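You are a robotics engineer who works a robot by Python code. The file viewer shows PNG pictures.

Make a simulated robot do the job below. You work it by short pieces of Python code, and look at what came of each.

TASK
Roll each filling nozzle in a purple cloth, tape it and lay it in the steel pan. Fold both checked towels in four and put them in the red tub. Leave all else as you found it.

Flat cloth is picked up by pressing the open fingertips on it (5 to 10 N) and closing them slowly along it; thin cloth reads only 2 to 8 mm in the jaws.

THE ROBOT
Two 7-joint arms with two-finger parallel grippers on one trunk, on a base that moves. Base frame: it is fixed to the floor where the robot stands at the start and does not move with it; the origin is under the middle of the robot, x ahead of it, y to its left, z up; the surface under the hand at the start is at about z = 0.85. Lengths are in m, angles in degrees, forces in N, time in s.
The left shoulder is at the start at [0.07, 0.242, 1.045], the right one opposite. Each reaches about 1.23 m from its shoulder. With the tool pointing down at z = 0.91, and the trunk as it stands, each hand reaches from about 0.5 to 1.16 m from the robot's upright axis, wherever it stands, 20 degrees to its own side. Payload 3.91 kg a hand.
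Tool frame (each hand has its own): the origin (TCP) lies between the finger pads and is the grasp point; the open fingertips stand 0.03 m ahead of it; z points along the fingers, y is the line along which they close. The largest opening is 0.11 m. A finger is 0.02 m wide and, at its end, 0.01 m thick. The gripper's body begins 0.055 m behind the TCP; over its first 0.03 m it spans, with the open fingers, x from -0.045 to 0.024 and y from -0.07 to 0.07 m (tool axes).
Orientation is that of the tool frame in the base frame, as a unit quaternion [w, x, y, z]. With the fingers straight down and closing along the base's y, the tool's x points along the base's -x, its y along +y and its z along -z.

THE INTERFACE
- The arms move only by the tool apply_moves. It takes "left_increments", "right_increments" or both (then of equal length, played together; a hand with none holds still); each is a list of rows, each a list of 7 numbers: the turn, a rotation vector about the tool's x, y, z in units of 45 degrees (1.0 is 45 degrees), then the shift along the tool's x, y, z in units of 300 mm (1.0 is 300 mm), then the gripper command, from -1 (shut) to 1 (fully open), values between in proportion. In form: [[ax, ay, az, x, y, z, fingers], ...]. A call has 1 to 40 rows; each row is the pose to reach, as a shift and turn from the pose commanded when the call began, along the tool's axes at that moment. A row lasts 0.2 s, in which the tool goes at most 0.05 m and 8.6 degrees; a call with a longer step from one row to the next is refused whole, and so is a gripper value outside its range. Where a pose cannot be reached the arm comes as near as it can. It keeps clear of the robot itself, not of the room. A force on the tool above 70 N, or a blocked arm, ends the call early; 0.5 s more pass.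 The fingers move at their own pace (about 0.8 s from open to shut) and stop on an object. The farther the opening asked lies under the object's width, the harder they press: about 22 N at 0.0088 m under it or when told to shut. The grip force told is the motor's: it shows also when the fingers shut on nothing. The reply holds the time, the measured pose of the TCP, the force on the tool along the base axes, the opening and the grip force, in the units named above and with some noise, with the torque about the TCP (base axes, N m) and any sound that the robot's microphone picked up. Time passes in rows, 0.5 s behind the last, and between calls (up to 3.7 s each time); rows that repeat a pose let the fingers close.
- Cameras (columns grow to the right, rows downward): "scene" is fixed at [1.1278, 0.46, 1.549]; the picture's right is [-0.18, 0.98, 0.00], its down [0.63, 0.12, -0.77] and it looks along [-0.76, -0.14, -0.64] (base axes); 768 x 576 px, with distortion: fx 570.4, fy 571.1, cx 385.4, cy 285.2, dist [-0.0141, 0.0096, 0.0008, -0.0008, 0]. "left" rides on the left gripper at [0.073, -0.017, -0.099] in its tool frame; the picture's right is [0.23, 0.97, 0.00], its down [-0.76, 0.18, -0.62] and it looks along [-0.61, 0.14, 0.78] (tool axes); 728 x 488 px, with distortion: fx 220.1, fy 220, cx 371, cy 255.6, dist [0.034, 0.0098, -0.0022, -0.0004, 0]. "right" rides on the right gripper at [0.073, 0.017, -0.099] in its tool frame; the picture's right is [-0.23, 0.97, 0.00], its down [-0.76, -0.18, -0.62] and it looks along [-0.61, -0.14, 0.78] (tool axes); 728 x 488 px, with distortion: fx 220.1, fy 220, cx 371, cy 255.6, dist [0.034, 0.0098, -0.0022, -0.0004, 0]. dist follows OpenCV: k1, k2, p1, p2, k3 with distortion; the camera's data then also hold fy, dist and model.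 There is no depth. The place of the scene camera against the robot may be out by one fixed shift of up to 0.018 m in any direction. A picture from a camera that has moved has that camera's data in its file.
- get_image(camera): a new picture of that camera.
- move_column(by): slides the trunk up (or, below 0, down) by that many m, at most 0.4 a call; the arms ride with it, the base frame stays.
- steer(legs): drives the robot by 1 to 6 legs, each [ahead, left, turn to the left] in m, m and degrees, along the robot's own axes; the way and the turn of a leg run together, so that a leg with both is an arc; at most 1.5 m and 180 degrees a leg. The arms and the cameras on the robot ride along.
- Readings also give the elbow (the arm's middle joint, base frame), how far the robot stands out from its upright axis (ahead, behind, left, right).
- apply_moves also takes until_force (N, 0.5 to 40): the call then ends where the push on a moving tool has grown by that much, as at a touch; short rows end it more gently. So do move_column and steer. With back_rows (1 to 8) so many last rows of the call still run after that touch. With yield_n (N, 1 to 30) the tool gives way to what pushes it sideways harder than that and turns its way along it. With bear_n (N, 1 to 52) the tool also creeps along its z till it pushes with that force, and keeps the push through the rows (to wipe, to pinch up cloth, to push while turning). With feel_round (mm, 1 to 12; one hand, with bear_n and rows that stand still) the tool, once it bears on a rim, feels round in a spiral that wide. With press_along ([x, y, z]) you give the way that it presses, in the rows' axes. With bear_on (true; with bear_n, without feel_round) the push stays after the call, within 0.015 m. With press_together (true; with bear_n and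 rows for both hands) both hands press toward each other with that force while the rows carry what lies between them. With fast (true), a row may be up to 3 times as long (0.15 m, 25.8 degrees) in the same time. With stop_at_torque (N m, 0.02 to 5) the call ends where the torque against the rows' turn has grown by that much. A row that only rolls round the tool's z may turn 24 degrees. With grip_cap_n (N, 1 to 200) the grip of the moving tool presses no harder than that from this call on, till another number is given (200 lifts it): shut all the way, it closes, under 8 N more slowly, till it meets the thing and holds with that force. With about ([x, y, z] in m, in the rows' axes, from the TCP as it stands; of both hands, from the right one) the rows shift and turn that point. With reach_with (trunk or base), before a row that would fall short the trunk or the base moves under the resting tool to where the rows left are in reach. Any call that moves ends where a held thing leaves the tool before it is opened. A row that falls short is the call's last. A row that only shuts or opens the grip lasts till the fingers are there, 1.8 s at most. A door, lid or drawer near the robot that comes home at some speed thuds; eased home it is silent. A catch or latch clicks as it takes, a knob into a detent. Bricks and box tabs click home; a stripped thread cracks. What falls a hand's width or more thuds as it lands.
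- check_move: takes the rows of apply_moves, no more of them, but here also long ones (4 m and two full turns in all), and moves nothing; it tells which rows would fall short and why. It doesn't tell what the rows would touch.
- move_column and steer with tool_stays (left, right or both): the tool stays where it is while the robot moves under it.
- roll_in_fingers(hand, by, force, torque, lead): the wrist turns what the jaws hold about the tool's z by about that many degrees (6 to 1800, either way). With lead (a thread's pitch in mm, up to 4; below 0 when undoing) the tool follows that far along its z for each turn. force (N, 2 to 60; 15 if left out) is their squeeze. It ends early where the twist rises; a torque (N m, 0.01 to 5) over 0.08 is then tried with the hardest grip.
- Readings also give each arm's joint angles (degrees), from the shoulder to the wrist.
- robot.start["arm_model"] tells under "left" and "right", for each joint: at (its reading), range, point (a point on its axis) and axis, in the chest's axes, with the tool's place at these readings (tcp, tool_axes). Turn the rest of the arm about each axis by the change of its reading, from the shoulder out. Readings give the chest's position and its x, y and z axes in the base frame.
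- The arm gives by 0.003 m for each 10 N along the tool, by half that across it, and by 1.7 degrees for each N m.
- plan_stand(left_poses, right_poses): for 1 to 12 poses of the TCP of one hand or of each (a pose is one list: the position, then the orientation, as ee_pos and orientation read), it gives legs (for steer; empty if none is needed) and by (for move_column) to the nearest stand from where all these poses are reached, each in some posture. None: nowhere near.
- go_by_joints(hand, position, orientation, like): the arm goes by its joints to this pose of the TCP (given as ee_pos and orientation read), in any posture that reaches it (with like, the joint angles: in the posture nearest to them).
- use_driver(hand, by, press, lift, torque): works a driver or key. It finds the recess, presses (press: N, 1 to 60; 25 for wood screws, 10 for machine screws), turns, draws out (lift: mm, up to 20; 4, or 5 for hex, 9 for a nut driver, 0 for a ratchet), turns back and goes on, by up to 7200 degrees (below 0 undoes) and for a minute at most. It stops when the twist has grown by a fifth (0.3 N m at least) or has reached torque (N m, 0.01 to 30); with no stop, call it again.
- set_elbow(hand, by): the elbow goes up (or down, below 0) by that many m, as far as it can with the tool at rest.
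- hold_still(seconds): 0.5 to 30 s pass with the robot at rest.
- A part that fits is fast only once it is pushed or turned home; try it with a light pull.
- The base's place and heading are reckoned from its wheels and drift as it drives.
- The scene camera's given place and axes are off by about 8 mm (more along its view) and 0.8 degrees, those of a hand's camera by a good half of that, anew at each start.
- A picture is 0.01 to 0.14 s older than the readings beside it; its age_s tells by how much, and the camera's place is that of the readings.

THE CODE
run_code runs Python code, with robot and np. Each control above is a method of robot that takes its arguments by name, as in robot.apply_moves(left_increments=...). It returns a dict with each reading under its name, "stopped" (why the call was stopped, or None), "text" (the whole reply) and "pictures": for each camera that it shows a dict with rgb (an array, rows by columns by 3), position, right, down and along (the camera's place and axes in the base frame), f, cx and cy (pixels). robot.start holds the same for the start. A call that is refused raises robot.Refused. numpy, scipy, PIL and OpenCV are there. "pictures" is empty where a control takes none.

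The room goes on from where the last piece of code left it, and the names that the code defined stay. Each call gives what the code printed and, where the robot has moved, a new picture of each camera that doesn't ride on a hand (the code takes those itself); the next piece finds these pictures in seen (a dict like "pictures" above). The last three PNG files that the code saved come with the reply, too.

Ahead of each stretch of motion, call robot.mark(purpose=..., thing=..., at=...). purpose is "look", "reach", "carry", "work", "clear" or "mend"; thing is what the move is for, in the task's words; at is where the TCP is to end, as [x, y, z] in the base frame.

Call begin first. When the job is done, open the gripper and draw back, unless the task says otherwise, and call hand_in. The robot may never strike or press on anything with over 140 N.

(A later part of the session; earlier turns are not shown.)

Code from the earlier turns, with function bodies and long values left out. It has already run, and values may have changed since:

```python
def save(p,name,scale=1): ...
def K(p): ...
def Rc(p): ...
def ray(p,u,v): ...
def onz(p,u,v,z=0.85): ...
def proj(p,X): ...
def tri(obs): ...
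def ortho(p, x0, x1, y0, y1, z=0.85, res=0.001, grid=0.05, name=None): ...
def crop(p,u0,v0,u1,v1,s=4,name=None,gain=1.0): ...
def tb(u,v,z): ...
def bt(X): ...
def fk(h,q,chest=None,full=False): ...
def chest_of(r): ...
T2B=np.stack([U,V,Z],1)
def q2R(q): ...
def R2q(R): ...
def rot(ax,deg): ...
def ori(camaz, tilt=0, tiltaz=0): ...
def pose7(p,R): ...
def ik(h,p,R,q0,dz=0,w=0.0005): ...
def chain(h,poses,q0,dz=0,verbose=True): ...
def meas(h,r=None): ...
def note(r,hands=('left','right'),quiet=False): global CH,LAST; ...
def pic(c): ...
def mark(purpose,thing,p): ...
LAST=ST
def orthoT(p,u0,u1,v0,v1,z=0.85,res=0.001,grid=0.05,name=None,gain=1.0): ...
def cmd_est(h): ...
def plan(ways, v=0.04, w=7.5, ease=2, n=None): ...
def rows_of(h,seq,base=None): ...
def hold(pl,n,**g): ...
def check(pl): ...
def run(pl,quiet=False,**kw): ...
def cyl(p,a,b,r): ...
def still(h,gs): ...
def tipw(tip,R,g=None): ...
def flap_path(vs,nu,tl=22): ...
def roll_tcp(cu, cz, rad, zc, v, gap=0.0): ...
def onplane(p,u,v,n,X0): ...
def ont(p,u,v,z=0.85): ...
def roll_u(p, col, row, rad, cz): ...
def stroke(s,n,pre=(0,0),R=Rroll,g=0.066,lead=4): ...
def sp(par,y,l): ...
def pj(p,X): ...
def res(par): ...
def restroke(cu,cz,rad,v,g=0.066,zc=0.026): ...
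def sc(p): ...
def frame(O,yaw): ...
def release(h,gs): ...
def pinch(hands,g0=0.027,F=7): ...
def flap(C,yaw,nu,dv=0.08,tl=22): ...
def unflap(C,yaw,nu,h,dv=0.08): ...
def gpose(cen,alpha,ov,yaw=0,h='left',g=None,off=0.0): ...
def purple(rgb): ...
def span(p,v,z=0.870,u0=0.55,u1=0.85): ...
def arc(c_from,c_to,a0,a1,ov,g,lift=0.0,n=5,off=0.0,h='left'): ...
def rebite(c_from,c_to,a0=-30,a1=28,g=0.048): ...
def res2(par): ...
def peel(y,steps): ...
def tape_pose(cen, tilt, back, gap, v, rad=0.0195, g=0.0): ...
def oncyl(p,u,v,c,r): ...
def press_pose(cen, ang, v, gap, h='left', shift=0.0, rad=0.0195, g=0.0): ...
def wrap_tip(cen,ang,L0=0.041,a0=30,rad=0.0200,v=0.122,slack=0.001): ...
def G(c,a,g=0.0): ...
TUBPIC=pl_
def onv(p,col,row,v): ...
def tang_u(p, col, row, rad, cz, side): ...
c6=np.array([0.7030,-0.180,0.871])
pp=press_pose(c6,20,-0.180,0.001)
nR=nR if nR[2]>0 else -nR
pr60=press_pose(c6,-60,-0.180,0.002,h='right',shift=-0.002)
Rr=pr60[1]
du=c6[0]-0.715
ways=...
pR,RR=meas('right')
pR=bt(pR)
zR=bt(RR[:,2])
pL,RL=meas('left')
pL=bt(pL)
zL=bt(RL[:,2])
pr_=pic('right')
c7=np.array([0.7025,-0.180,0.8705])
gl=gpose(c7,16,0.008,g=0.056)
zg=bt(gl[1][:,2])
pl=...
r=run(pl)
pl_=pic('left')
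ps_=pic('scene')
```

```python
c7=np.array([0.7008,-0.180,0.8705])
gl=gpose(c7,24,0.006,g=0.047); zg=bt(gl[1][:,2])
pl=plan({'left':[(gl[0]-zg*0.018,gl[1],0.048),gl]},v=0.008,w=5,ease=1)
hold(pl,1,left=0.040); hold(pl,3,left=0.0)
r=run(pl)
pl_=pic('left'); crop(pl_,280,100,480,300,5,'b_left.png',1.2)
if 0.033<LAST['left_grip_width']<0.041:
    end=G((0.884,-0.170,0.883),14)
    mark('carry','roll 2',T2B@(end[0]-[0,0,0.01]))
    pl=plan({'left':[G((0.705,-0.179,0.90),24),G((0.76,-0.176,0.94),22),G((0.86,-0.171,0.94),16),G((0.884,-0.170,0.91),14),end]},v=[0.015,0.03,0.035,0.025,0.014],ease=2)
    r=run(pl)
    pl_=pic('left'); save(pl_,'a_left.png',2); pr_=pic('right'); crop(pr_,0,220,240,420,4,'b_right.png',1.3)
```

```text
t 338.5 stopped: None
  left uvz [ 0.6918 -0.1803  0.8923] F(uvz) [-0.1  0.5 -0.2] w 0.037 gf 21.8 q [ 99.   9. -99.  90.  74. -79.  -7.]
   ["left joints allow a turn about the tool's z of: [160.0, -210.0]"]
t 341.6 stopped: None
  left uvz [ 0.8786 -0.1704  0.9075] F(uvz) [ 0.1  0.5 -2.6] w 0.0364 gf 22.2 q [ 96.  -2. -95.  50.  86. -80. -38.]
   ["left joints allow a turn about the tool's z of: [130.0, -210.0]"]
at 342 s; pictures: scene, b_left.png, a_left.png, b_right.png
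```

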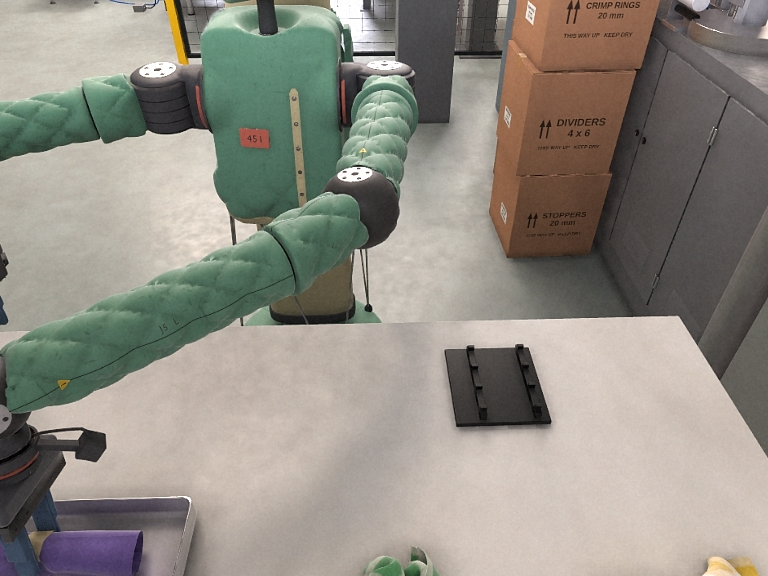

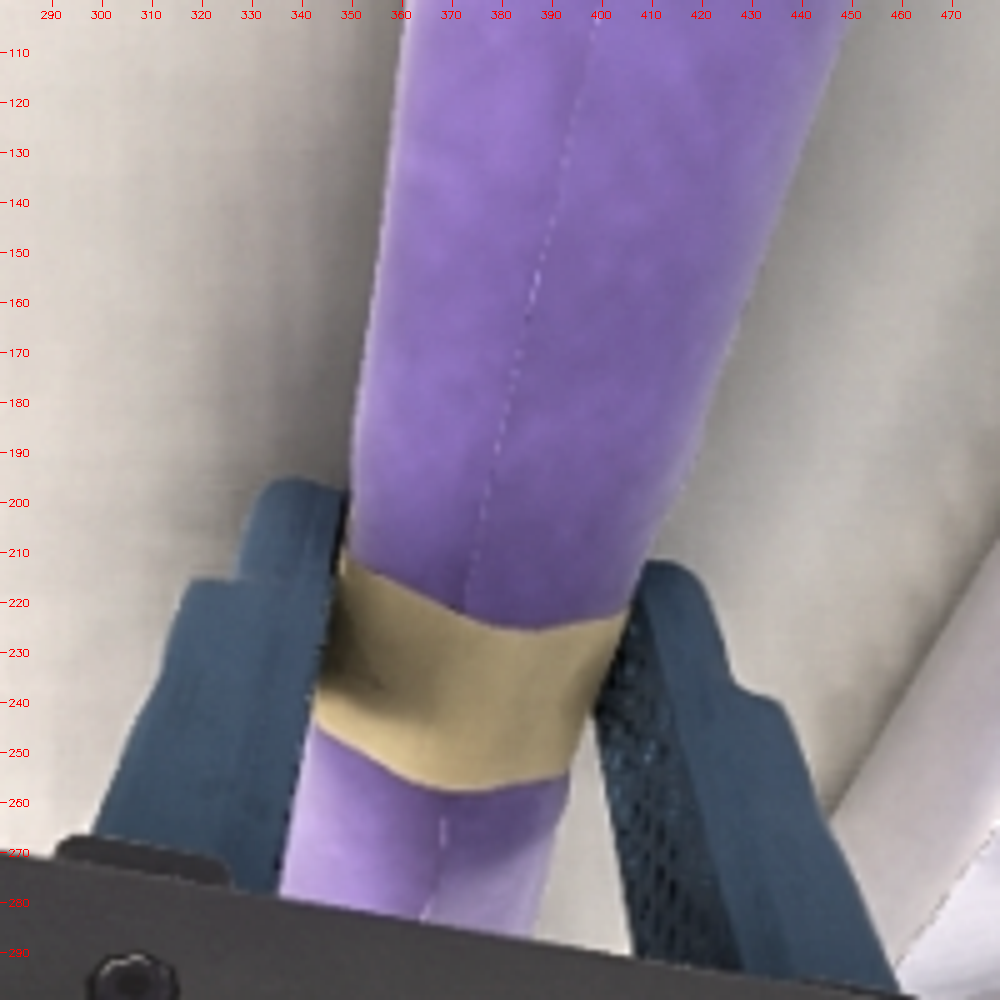

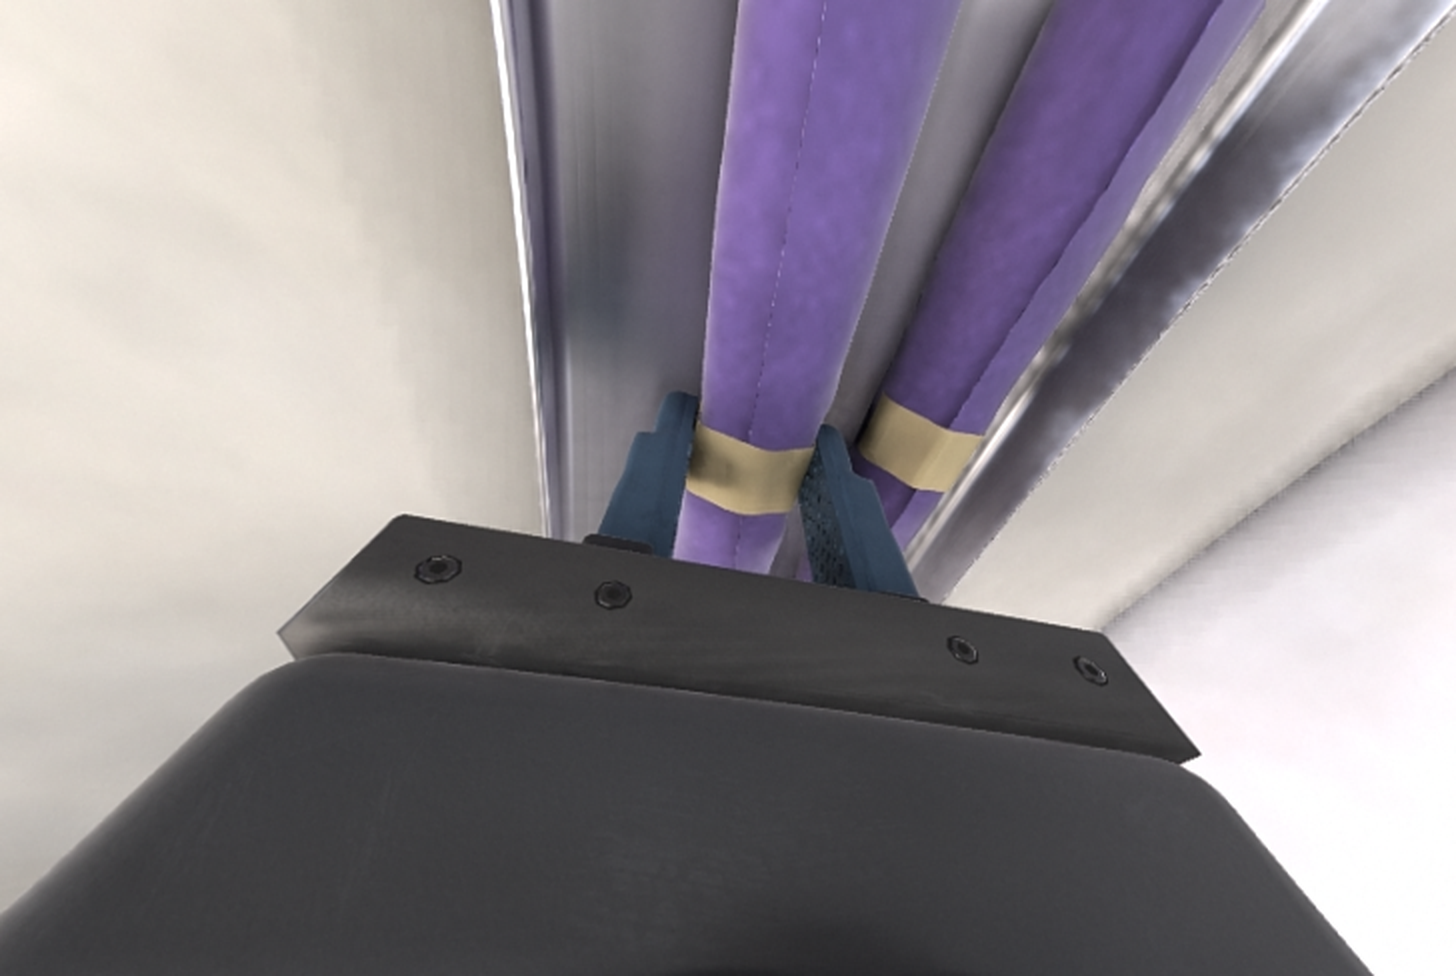

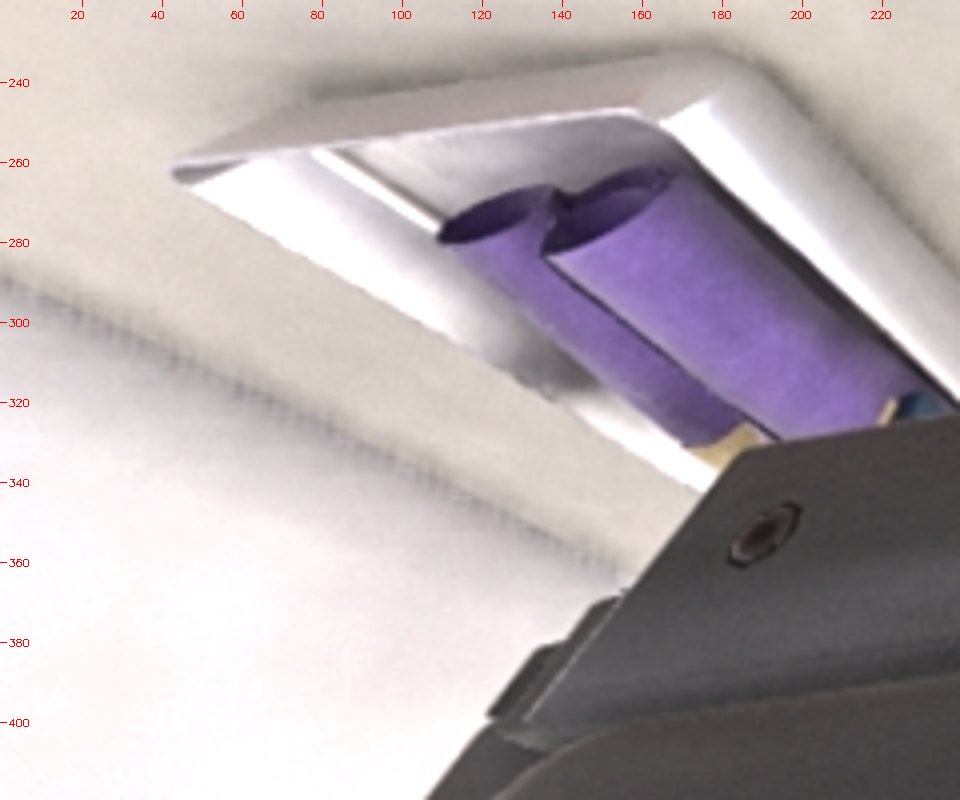

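```python
p,R=meas('left'); p=bt(p)
r=run({'left':[(p-np.array([0,0,0.003*k]),R,0.0) for k in range(1,6)]},until_force=2.5)
p,R=meas('left'); p=bt(p); zL=bt(R[:,2])
mark('clear','roll 2',T2B@(p-zL*0.09))
release('left',[0.039,0.043,0.048,0.051])
r=run(plan({'left':[(p-zL*0.03,R,0.052),(p-zL*0.09+[0.01,0.03,0],R,0.052)]},v=[0.012,0.03],ease=1))
pl_=pic('left'); save(pl_,'a_left.png',2); pr_=pic('right'); crop(pr_,0,220,240,420,4,'b_right.png',1.3)
```

```text
t 343.2 stopped: stopped in row 5 (left hand): the force on the tool changed by as much as was asked; the commanded pose now lies on the row's line, as far along as the tool got
  left uvz [ 0.8784 -0.1705  0.8985] F(uvz) [-0.3  0.2 -1.6] w 0.0364 gf 23.1 q [ 95.  -2. -95.  50.  85. -80. -38.]
   ["left joints allow a turn about the tool's z of: [130.0, -210.0]", "stopped in row 5 (left hand): the force on the tool changed by as much as was asked; the commanded pose now lies on the row's line, as far along as the tool got"]
   ["left joints allow a turn about the tool's z of: [130.0, -210.0]"]
t 346.0 stopped: None
  left uvz [ 0.8669 -0.1408  0.9857] F(uvz) [-0.3  0.3 -0.6] w 0.0515 gf 0.1 q [100.   2. -92.  55.  88. -85. -37.]
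   ["left joints allow a turn about the tool's z of: [130.0, -210.0]"]
at 346 s; pictures: scene, a_left.png, b_right.png
```

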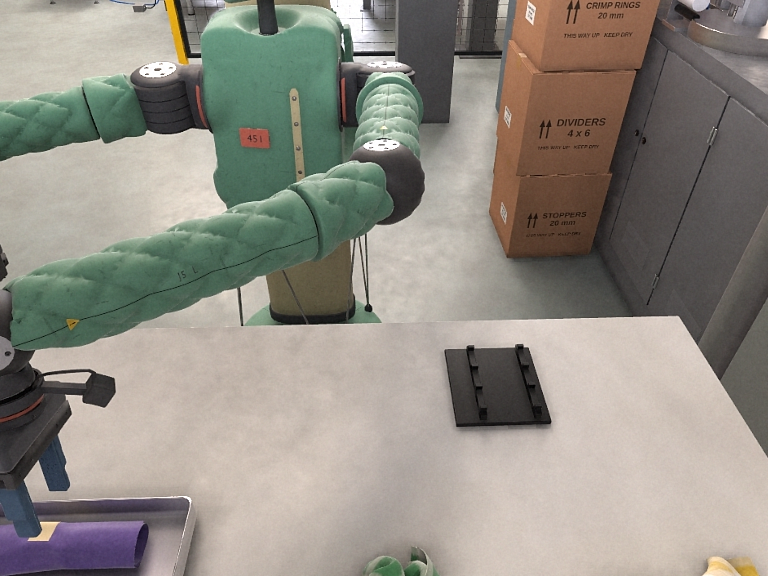

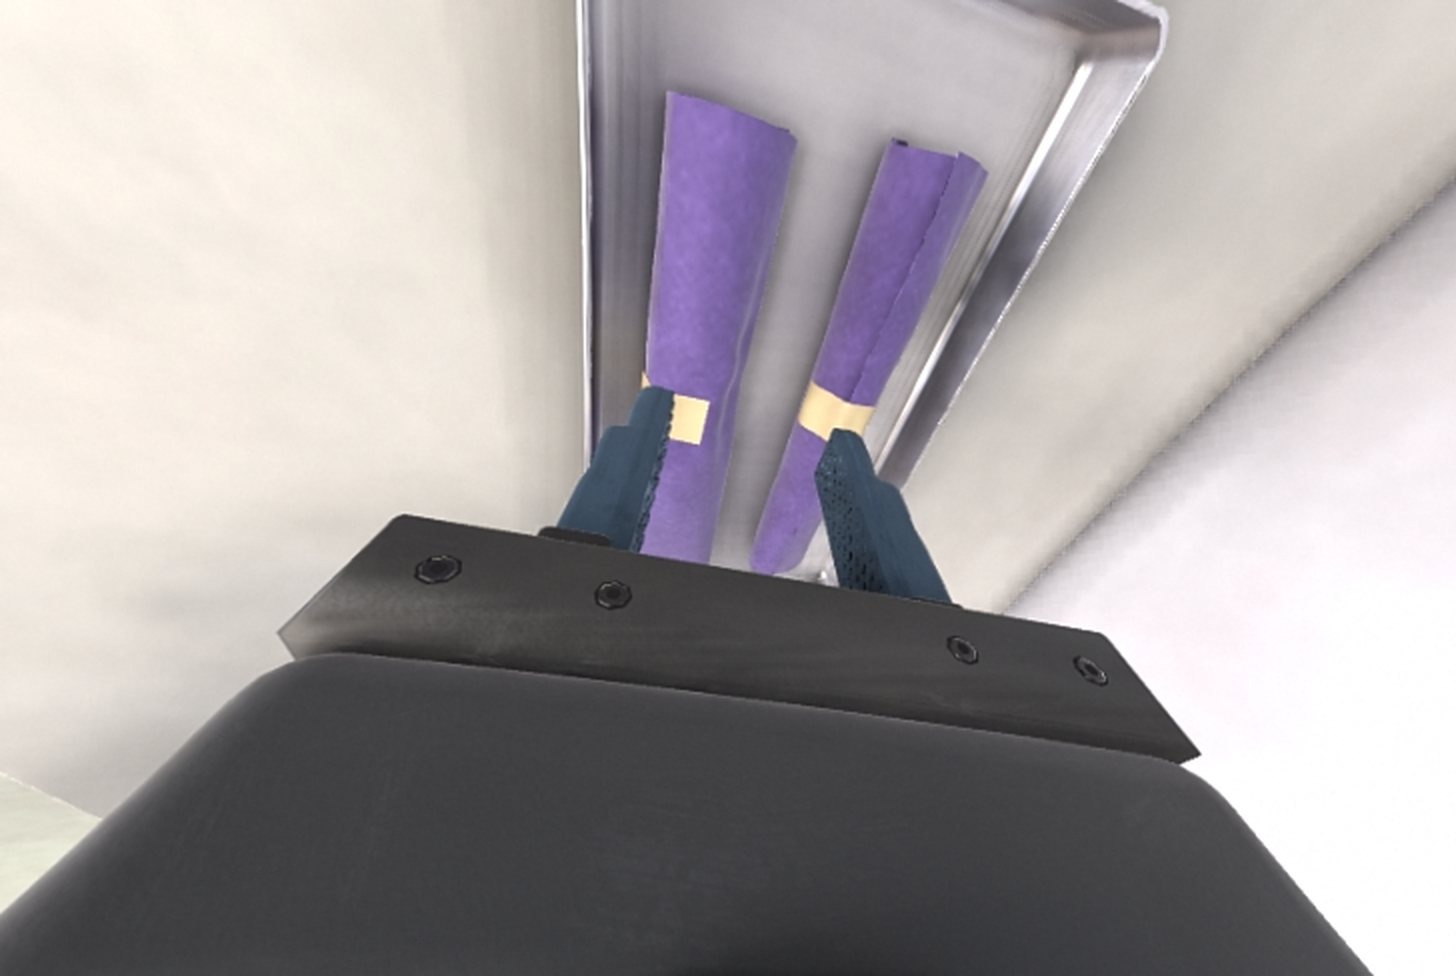

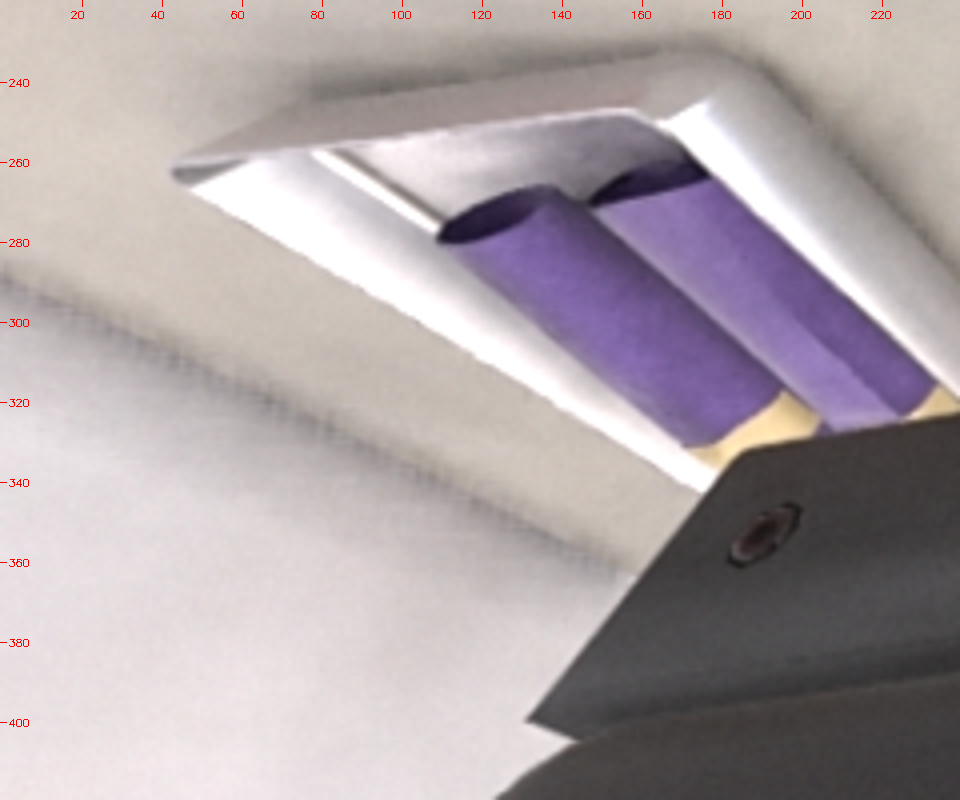

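```python
ps_=pic('scene')
orthoT(pl_,0.80,1.04,-0.36,0.0,z=0.872,res=0.0004,grid=0.02,name='o1.png')
crop(ps_,0,480,220,576,5,'b_scene.png',1.3)
T=TUBPIC
for nm,(c_,r_) in dict(near_left_rim=(1188/2,225/2),far_left_rim=(1073/2,82/2),far_right_rim=(1356/2,156/2),near_left_foot=(1100/2,305/2),far_left_foot=(1020/2,160/2)).items():
    print(nm,[np.round(ont(T,c_,r_,z),3) for z in ((0.85,) if 'foot' in nm else (0.92,0.93,0.94,0.95))])
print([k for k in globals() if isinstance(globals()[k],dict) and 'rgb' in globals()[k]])
print(LAST['text'])
```

```text
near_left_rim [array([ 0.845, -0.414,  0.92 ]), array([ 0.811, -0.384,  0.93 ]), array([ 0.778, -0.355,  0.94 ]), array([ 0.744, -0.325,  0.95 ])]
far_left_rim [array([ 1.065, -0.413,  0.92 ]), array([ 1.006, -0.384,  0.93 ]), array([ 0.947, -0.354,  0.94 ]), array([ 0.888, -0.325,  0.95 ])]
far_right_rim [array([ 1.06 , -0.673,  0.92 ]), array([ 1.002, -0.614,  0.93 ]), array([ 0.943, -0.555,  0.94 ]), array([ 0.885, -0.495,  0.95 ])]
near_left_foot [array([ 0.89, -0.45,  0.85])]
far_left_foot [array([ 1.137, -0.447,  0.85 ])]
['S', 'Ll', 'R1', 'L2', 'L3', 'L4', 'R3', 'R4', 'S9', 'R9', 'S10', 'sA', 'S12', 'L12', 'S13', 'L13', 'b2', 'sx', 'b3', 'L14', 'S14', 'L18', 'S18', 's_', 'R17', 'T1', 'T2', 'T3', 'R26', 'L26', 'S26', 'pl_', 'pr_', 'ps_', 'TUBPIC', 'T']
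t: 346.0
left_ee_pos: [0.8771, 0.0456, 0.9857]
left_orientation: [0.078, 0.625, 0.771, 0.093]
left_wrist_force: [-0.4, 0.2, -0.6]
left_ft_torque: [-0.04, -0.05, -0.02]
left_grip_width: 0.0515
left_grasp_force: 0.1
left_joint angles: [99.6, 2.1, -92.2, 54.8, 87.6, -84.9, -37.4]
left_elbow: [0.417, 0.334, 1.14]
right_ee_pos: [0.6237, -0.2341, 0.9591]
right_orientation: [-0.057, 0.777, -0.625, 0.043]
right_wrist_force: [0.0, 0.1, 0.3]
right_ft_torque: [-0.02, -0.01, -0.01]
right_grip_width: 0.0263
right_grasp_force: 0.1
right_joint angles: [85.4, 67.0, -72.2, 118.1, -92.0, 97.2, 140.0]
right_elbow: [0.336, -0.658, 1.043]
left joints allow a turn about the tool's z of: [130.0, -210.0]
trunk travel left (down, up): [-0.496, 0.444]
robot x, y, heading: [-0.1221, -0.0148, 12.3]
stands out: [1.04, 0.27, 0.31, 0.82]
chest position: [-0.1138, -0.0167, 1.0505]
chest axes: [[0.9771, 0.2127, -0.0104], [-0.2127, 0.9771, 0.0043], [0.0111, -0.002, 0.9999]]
at 346 s; pictures: o1.png, b_scene.png
```

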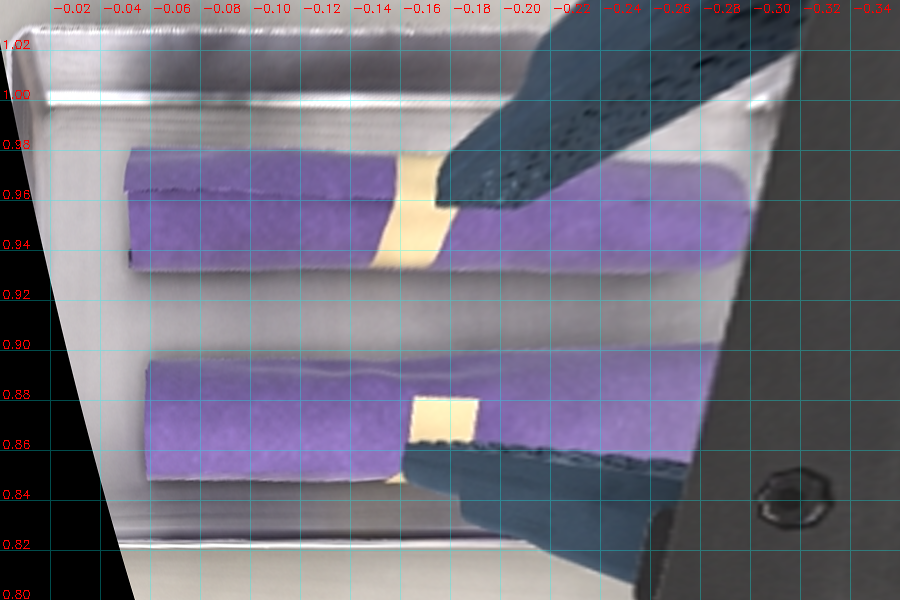

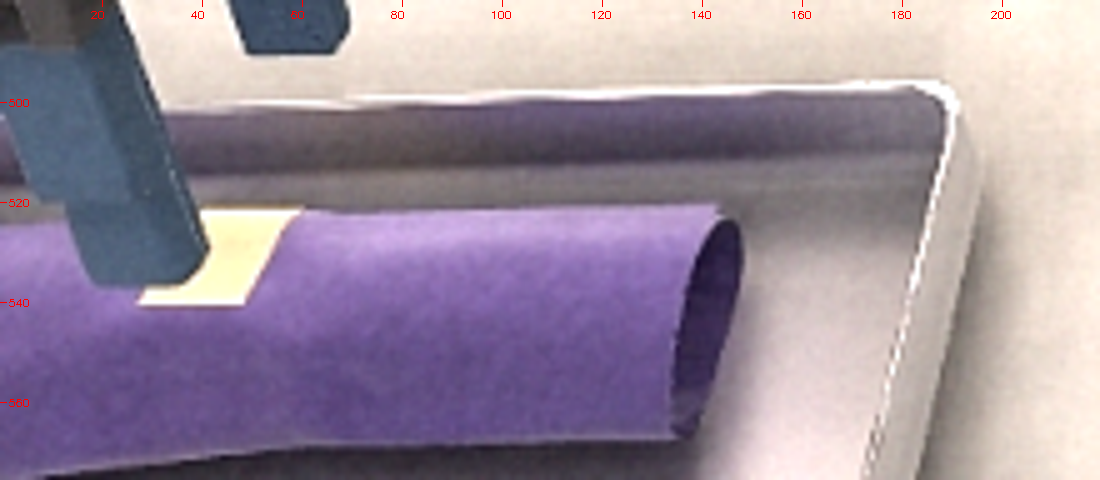

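```python
mark('reach','green checked towel',tb(0.90,0.28,1.02))
pl=plan({'left':[((0.88,0.10,1.02),ori(90,14,0),0.06),((0.90,0.29,1.02),ori(90,16,0),0.06)],
         'right':[((0.72,-0.24,1.02),ori(-90,14,0),0.04),((0.92,0.0,1.02),ori(-90,20,0),0.06)]},v=0.04,ease=2)
print(min(np.linalg.norm(a_[0]-b_[0]) for a_,b_ in zip(pl['left'],pl['right'])))
check(pl); r=run(pl)
GL=pic('left'); GR_=pic('right'); GS=pic('scene')
save(GL,'a_left.png',2); save(GR_,'a_right.png',2)
```

```text
0.29068883707497273
16 rows; every row is in reach
t 350.6 stopped: None
  left uvz [0.8991 0.2908 1.0214] F(uvz) [-0.2  0.2 -0.3] w 0.0585 gf 0.0 q [101.  35. -91.  68.  87. -84. -56.]
  right uvz [ 0.9202 -0.0001  1.0198] F(uvz) [-0.2  0.1  0.2] w 0.0602 gf 0.1 q [  94.   14.  -77.   60. -109.   90.  134.]
   ["left joints allow a turn about the tool's z of: [110.0, -230.0]", "right joints allow a turn about the tool's z of: [40.0, -300.0]"]
at 351 s; pictures: scene, a_left.png, a_right.png
```

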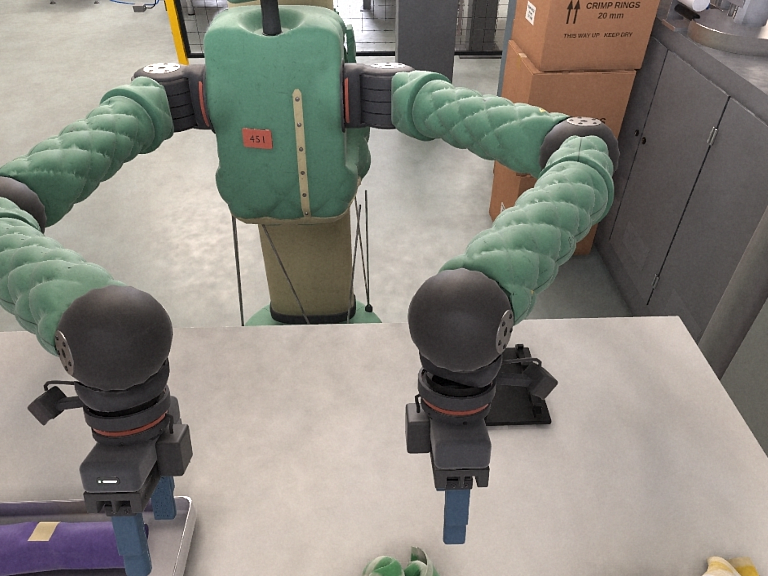

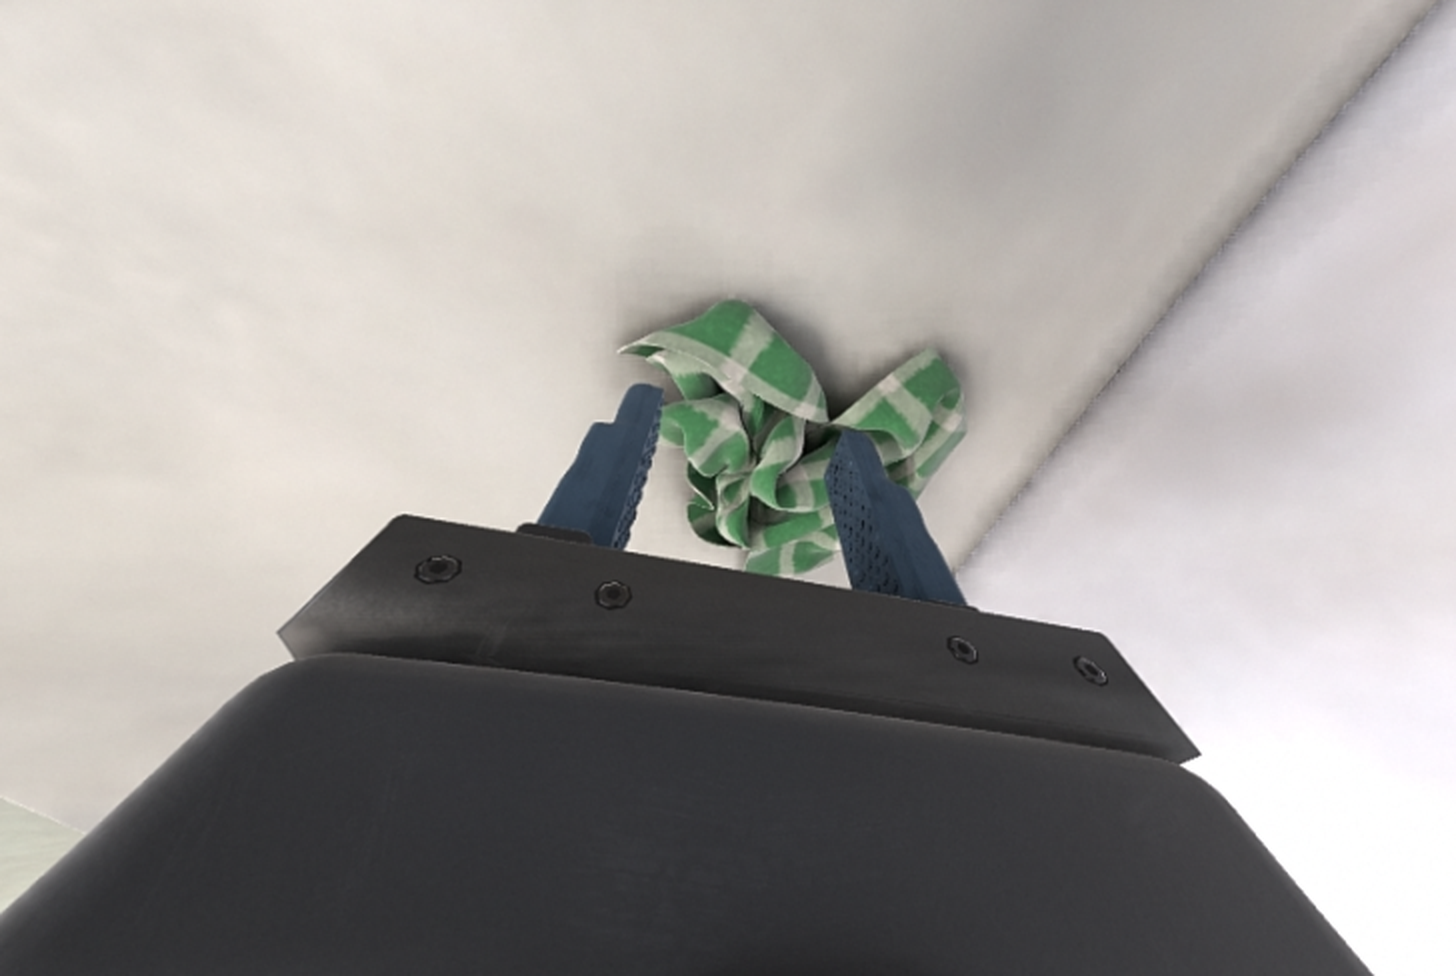

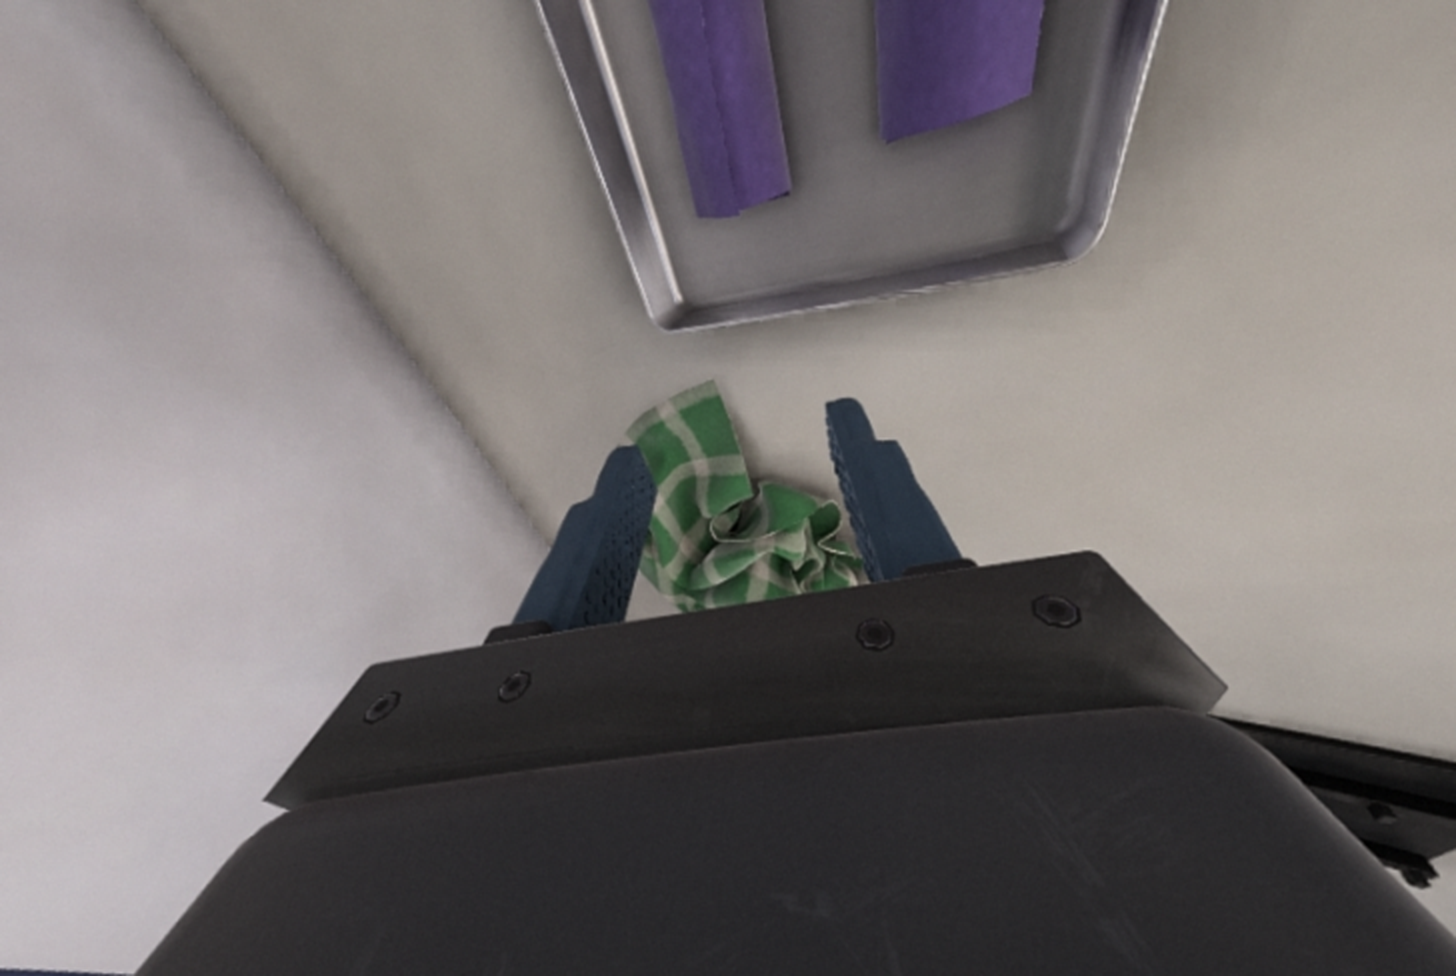

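```python
def picn(c,n=6):
    ps=[pic(c) for _ in range(n)]; q=dict(ps[-1]); q['rgb']=np.mean([p['rgb'].astype(float) for p in ps],0).round().astype(np.uint8); return q
GL=picn('left'); GR_=picn('right'); GS=picn('scene',3)
crop(GL,300,140,495,295,7,'b_left.png',1.15); crop(GR_,300,180,445,315,8,'b_right.png',1.7); crop(GS,340,530,460,576,10,'b_scene.png',1.2)
```

```text
at 351 s; pictures: b_left.png, b_right.png, b_scene.png
```

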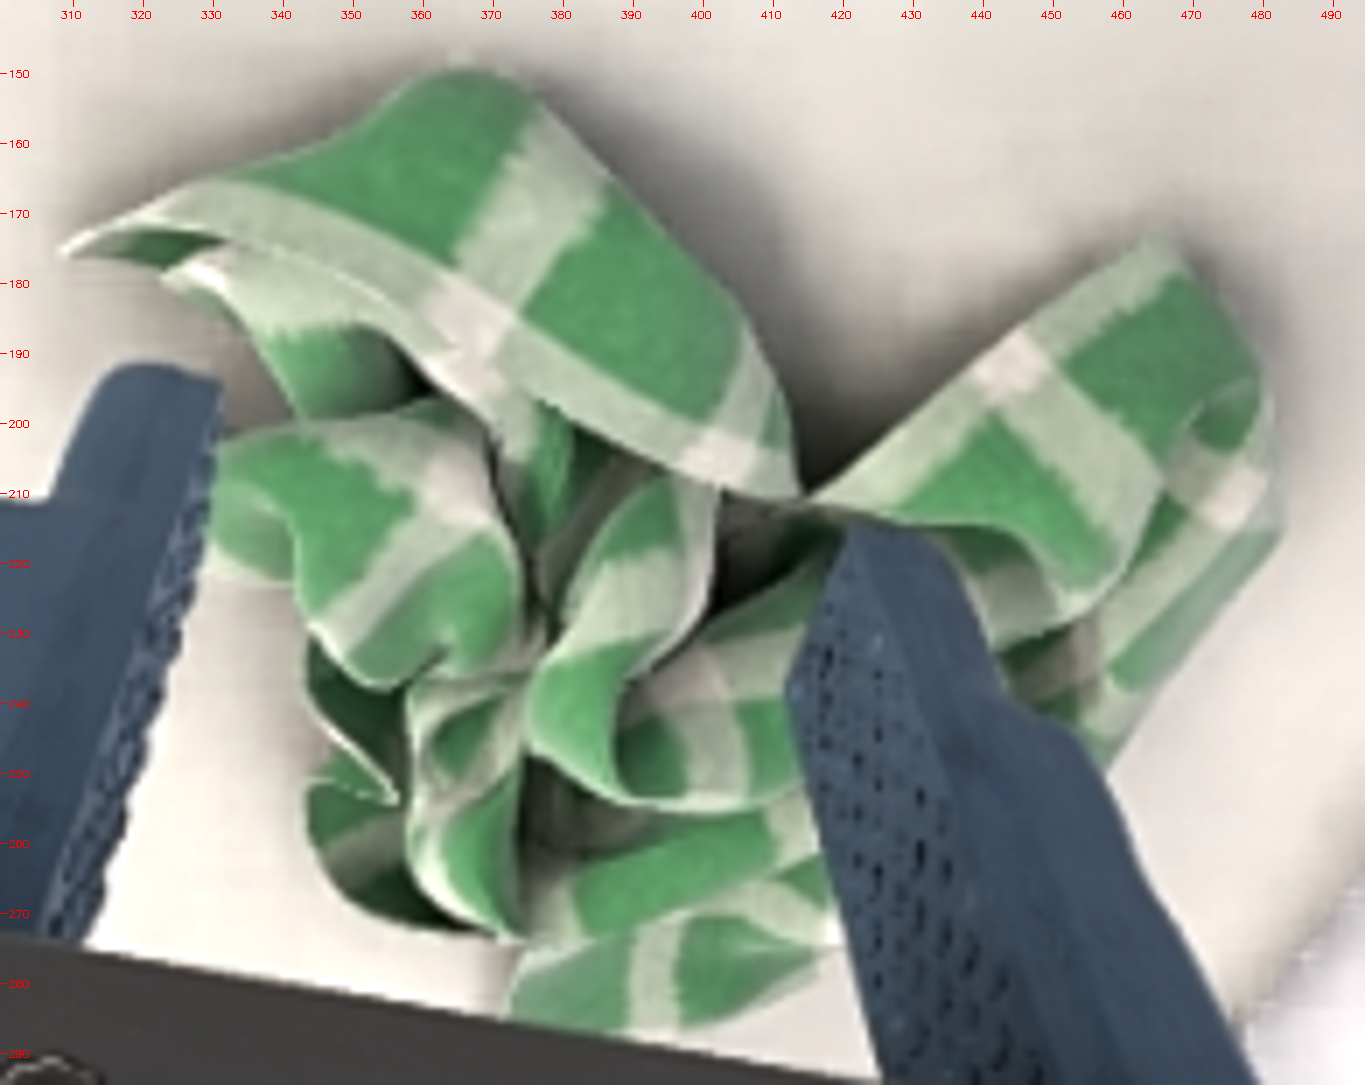

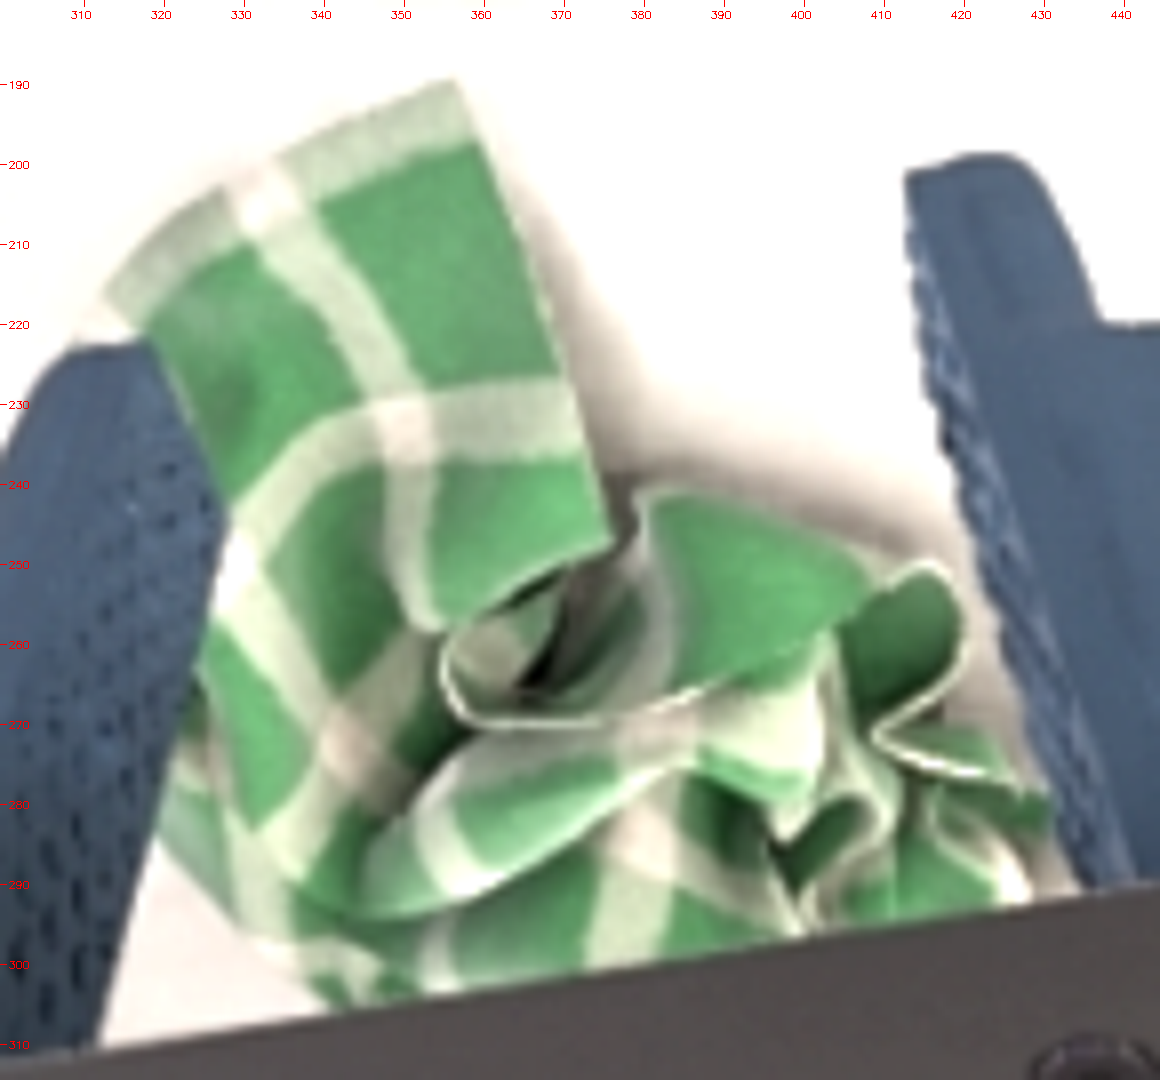

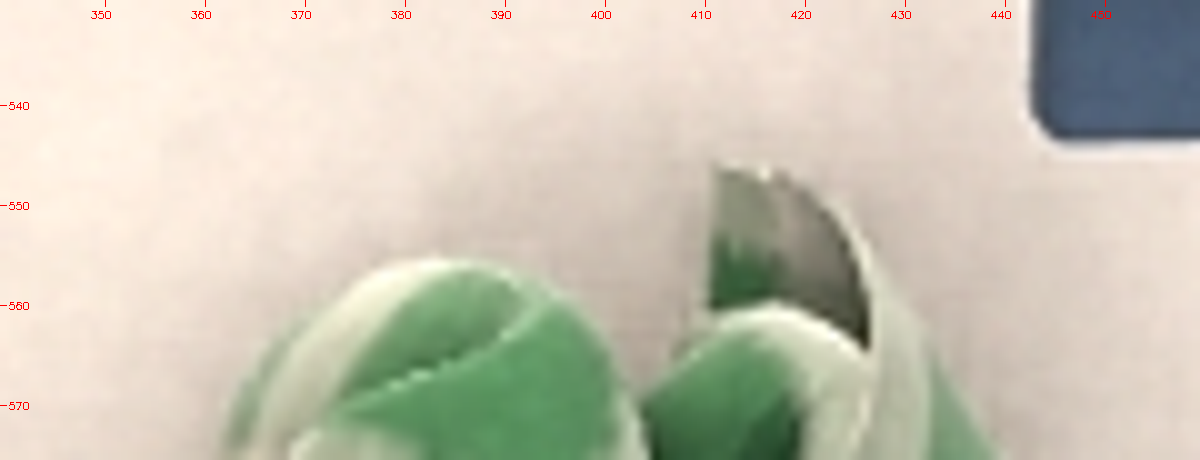

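```python
def T3(*obs):
    r=tri(list(obs)); 
    return (np.round(bt(r[0]),4),r[1]) if isinstance(r,tuple) else np.round(bt(r),4)
print('tip2',T3((GL,308,175.5),(sc(GS),411,546)))
print('spot',T3((GL,318,171),(sc(GS),421,548.5)))
print('corner1',ont(GR_,356.3,189.3,0.852),'x1',ont(GR_,331.5,204.5,0.855),'x2',ont(GR_,349.5,233.5,0.86))
print('far tip',ont(GL,465,173,0.853),ont(GL,445,192,0.86),ont(GL,482,214,0.852))
a=orthoT(GL,0.84,1.18,0.0,0.40,z=0.865,res=0.0004,grid=0.05,name='o1.png',gain=1.1); b=orthoT(GR_,0.84,1.18,0.0,0.40,z=0.865,res=0.0004,grid=0.05,name='o2.png',gain=1.6)
```

```text
tip2 (array([0.876 , 0.2603, 0.8448]), [0.0009, 0.0009])
spot (array([0.8854, 0.2716, 0.8573]), [0.0009, 0.0009])
corner1 [1.0108 0.0331 0.852 ] x1 [1.0557 0.0514 0.855 ] x2 [1.0392 0.099  0.86  ]
far tip [1.0834 0.2942 0.853 ] [1.0601 0.2676 0.86  ] [1.1569 0.2347 0.852 ]
at 351 s; pictures: o1.png, o2.png
```

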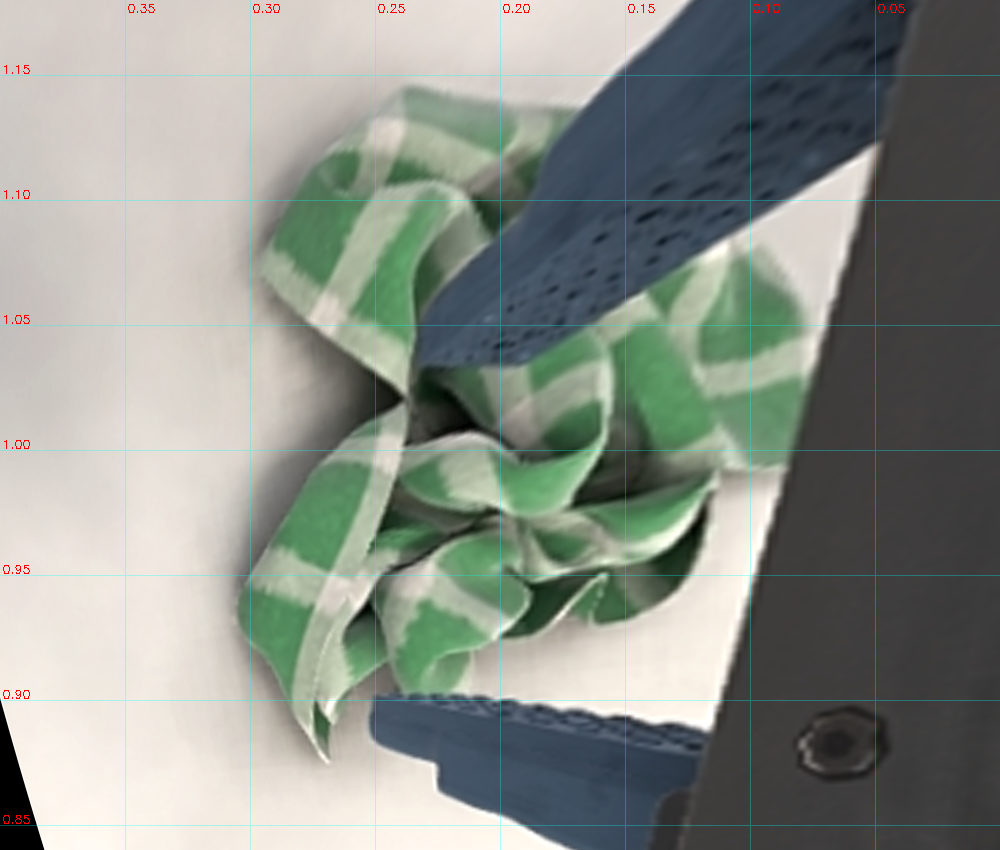

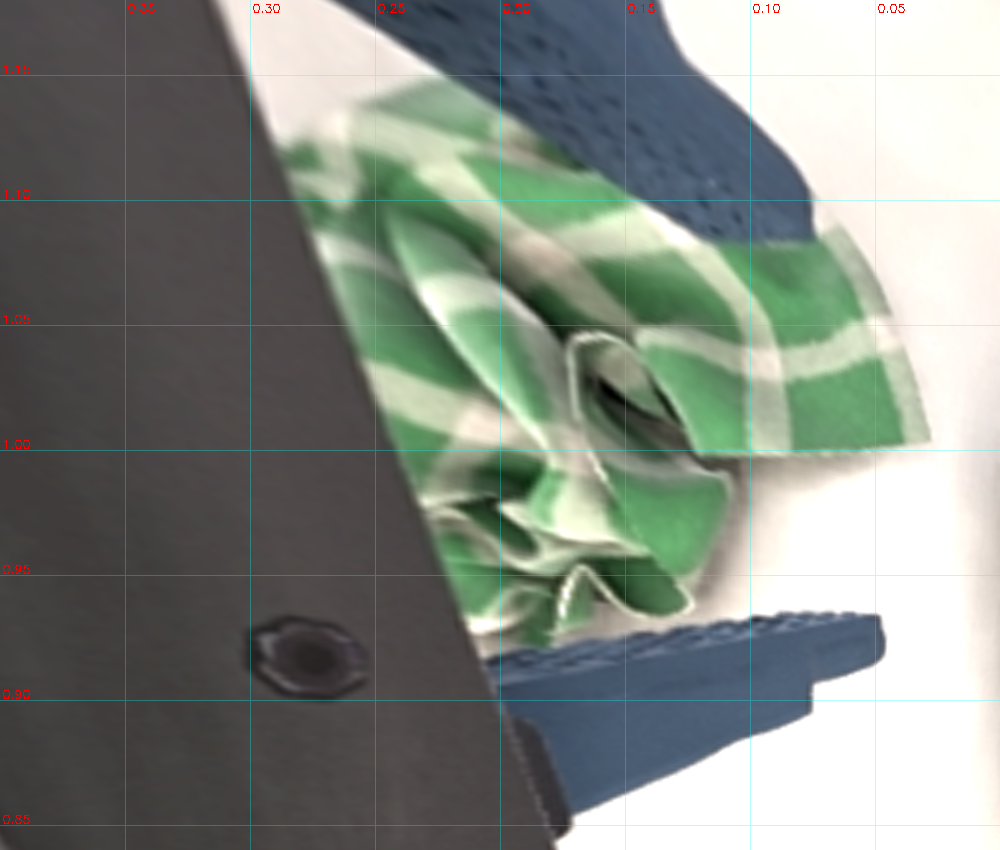

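```python
mark('reach','green checked towel',tb(1.025,0.05,0.885))
r=robot.steer(legs=[[0.10,0,0]]); note(r); print(r['text'])
```

```text
t 353.2 stopped: None
  left uvz [0.9998 0.2897 1.0207] F(uvz) [ 0.   0.1 -0.5] w 0.0585 gf 0.1 q [101.  35. -91.  68.  87. -84. -56.]
  right uvz [ 1.0201 -0.0009  1.0195] F(uvz) [0.  0.2 0.3] w 0.0602 gf 0.0 q [  94.   14.  -77.   60. -109.   90.  134.]
t: 353.2
left_ee_pos: [0.916, 0.4944, 1.0207]
left_orientation: [0.086, 0.622, 0.771, 0.107]
left_wrist_force: [0.0, 0.1, -0.5]
left_ft_torque: [-0.03, -0.01, 0.0]
left_grip_width: 0.0585
left_grasp_force: 0.1
left_joint angles: [101.2, 34.6, -91.2, 68.0, 87.4, -84.5, -56.4]
left_elbow: [0.378, 0.625, 1.141]
right_ee_pos: [0.9972, 0.2147, 1.0195]
right_orientation: [-0.133, 0.766, -0.62, 0.11]
right_wrist_force: [0.0, 0.2, 0.3]
right_ft_torque: [-0.03, 0.0, -0.01]
right_grip_width: 0.0602
right_grasp_force: 0.0
right_joint angles: [93.6, 13.9, -76.7, 60.0, -108.8, 89.6, 134.4]
right_elbow: [0.633, -0.196, 1.093]
trunk travel left (down, up): [-0.496, 0.444]
robot x, y, heading: [-0.0291, 0.0068, 12.2]
stands out: [1.09, 0.27, 0.6, 0.43]
chest position: [-0.0144, 0.0107, 1.0504]
chest axes: [[0.9771, 0.2123, -0.0129], [-0.2123, 0.9772, -0.0018], [0.0122, 0.0045, 0.9999]]
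at 353 s; pictures: scene
```

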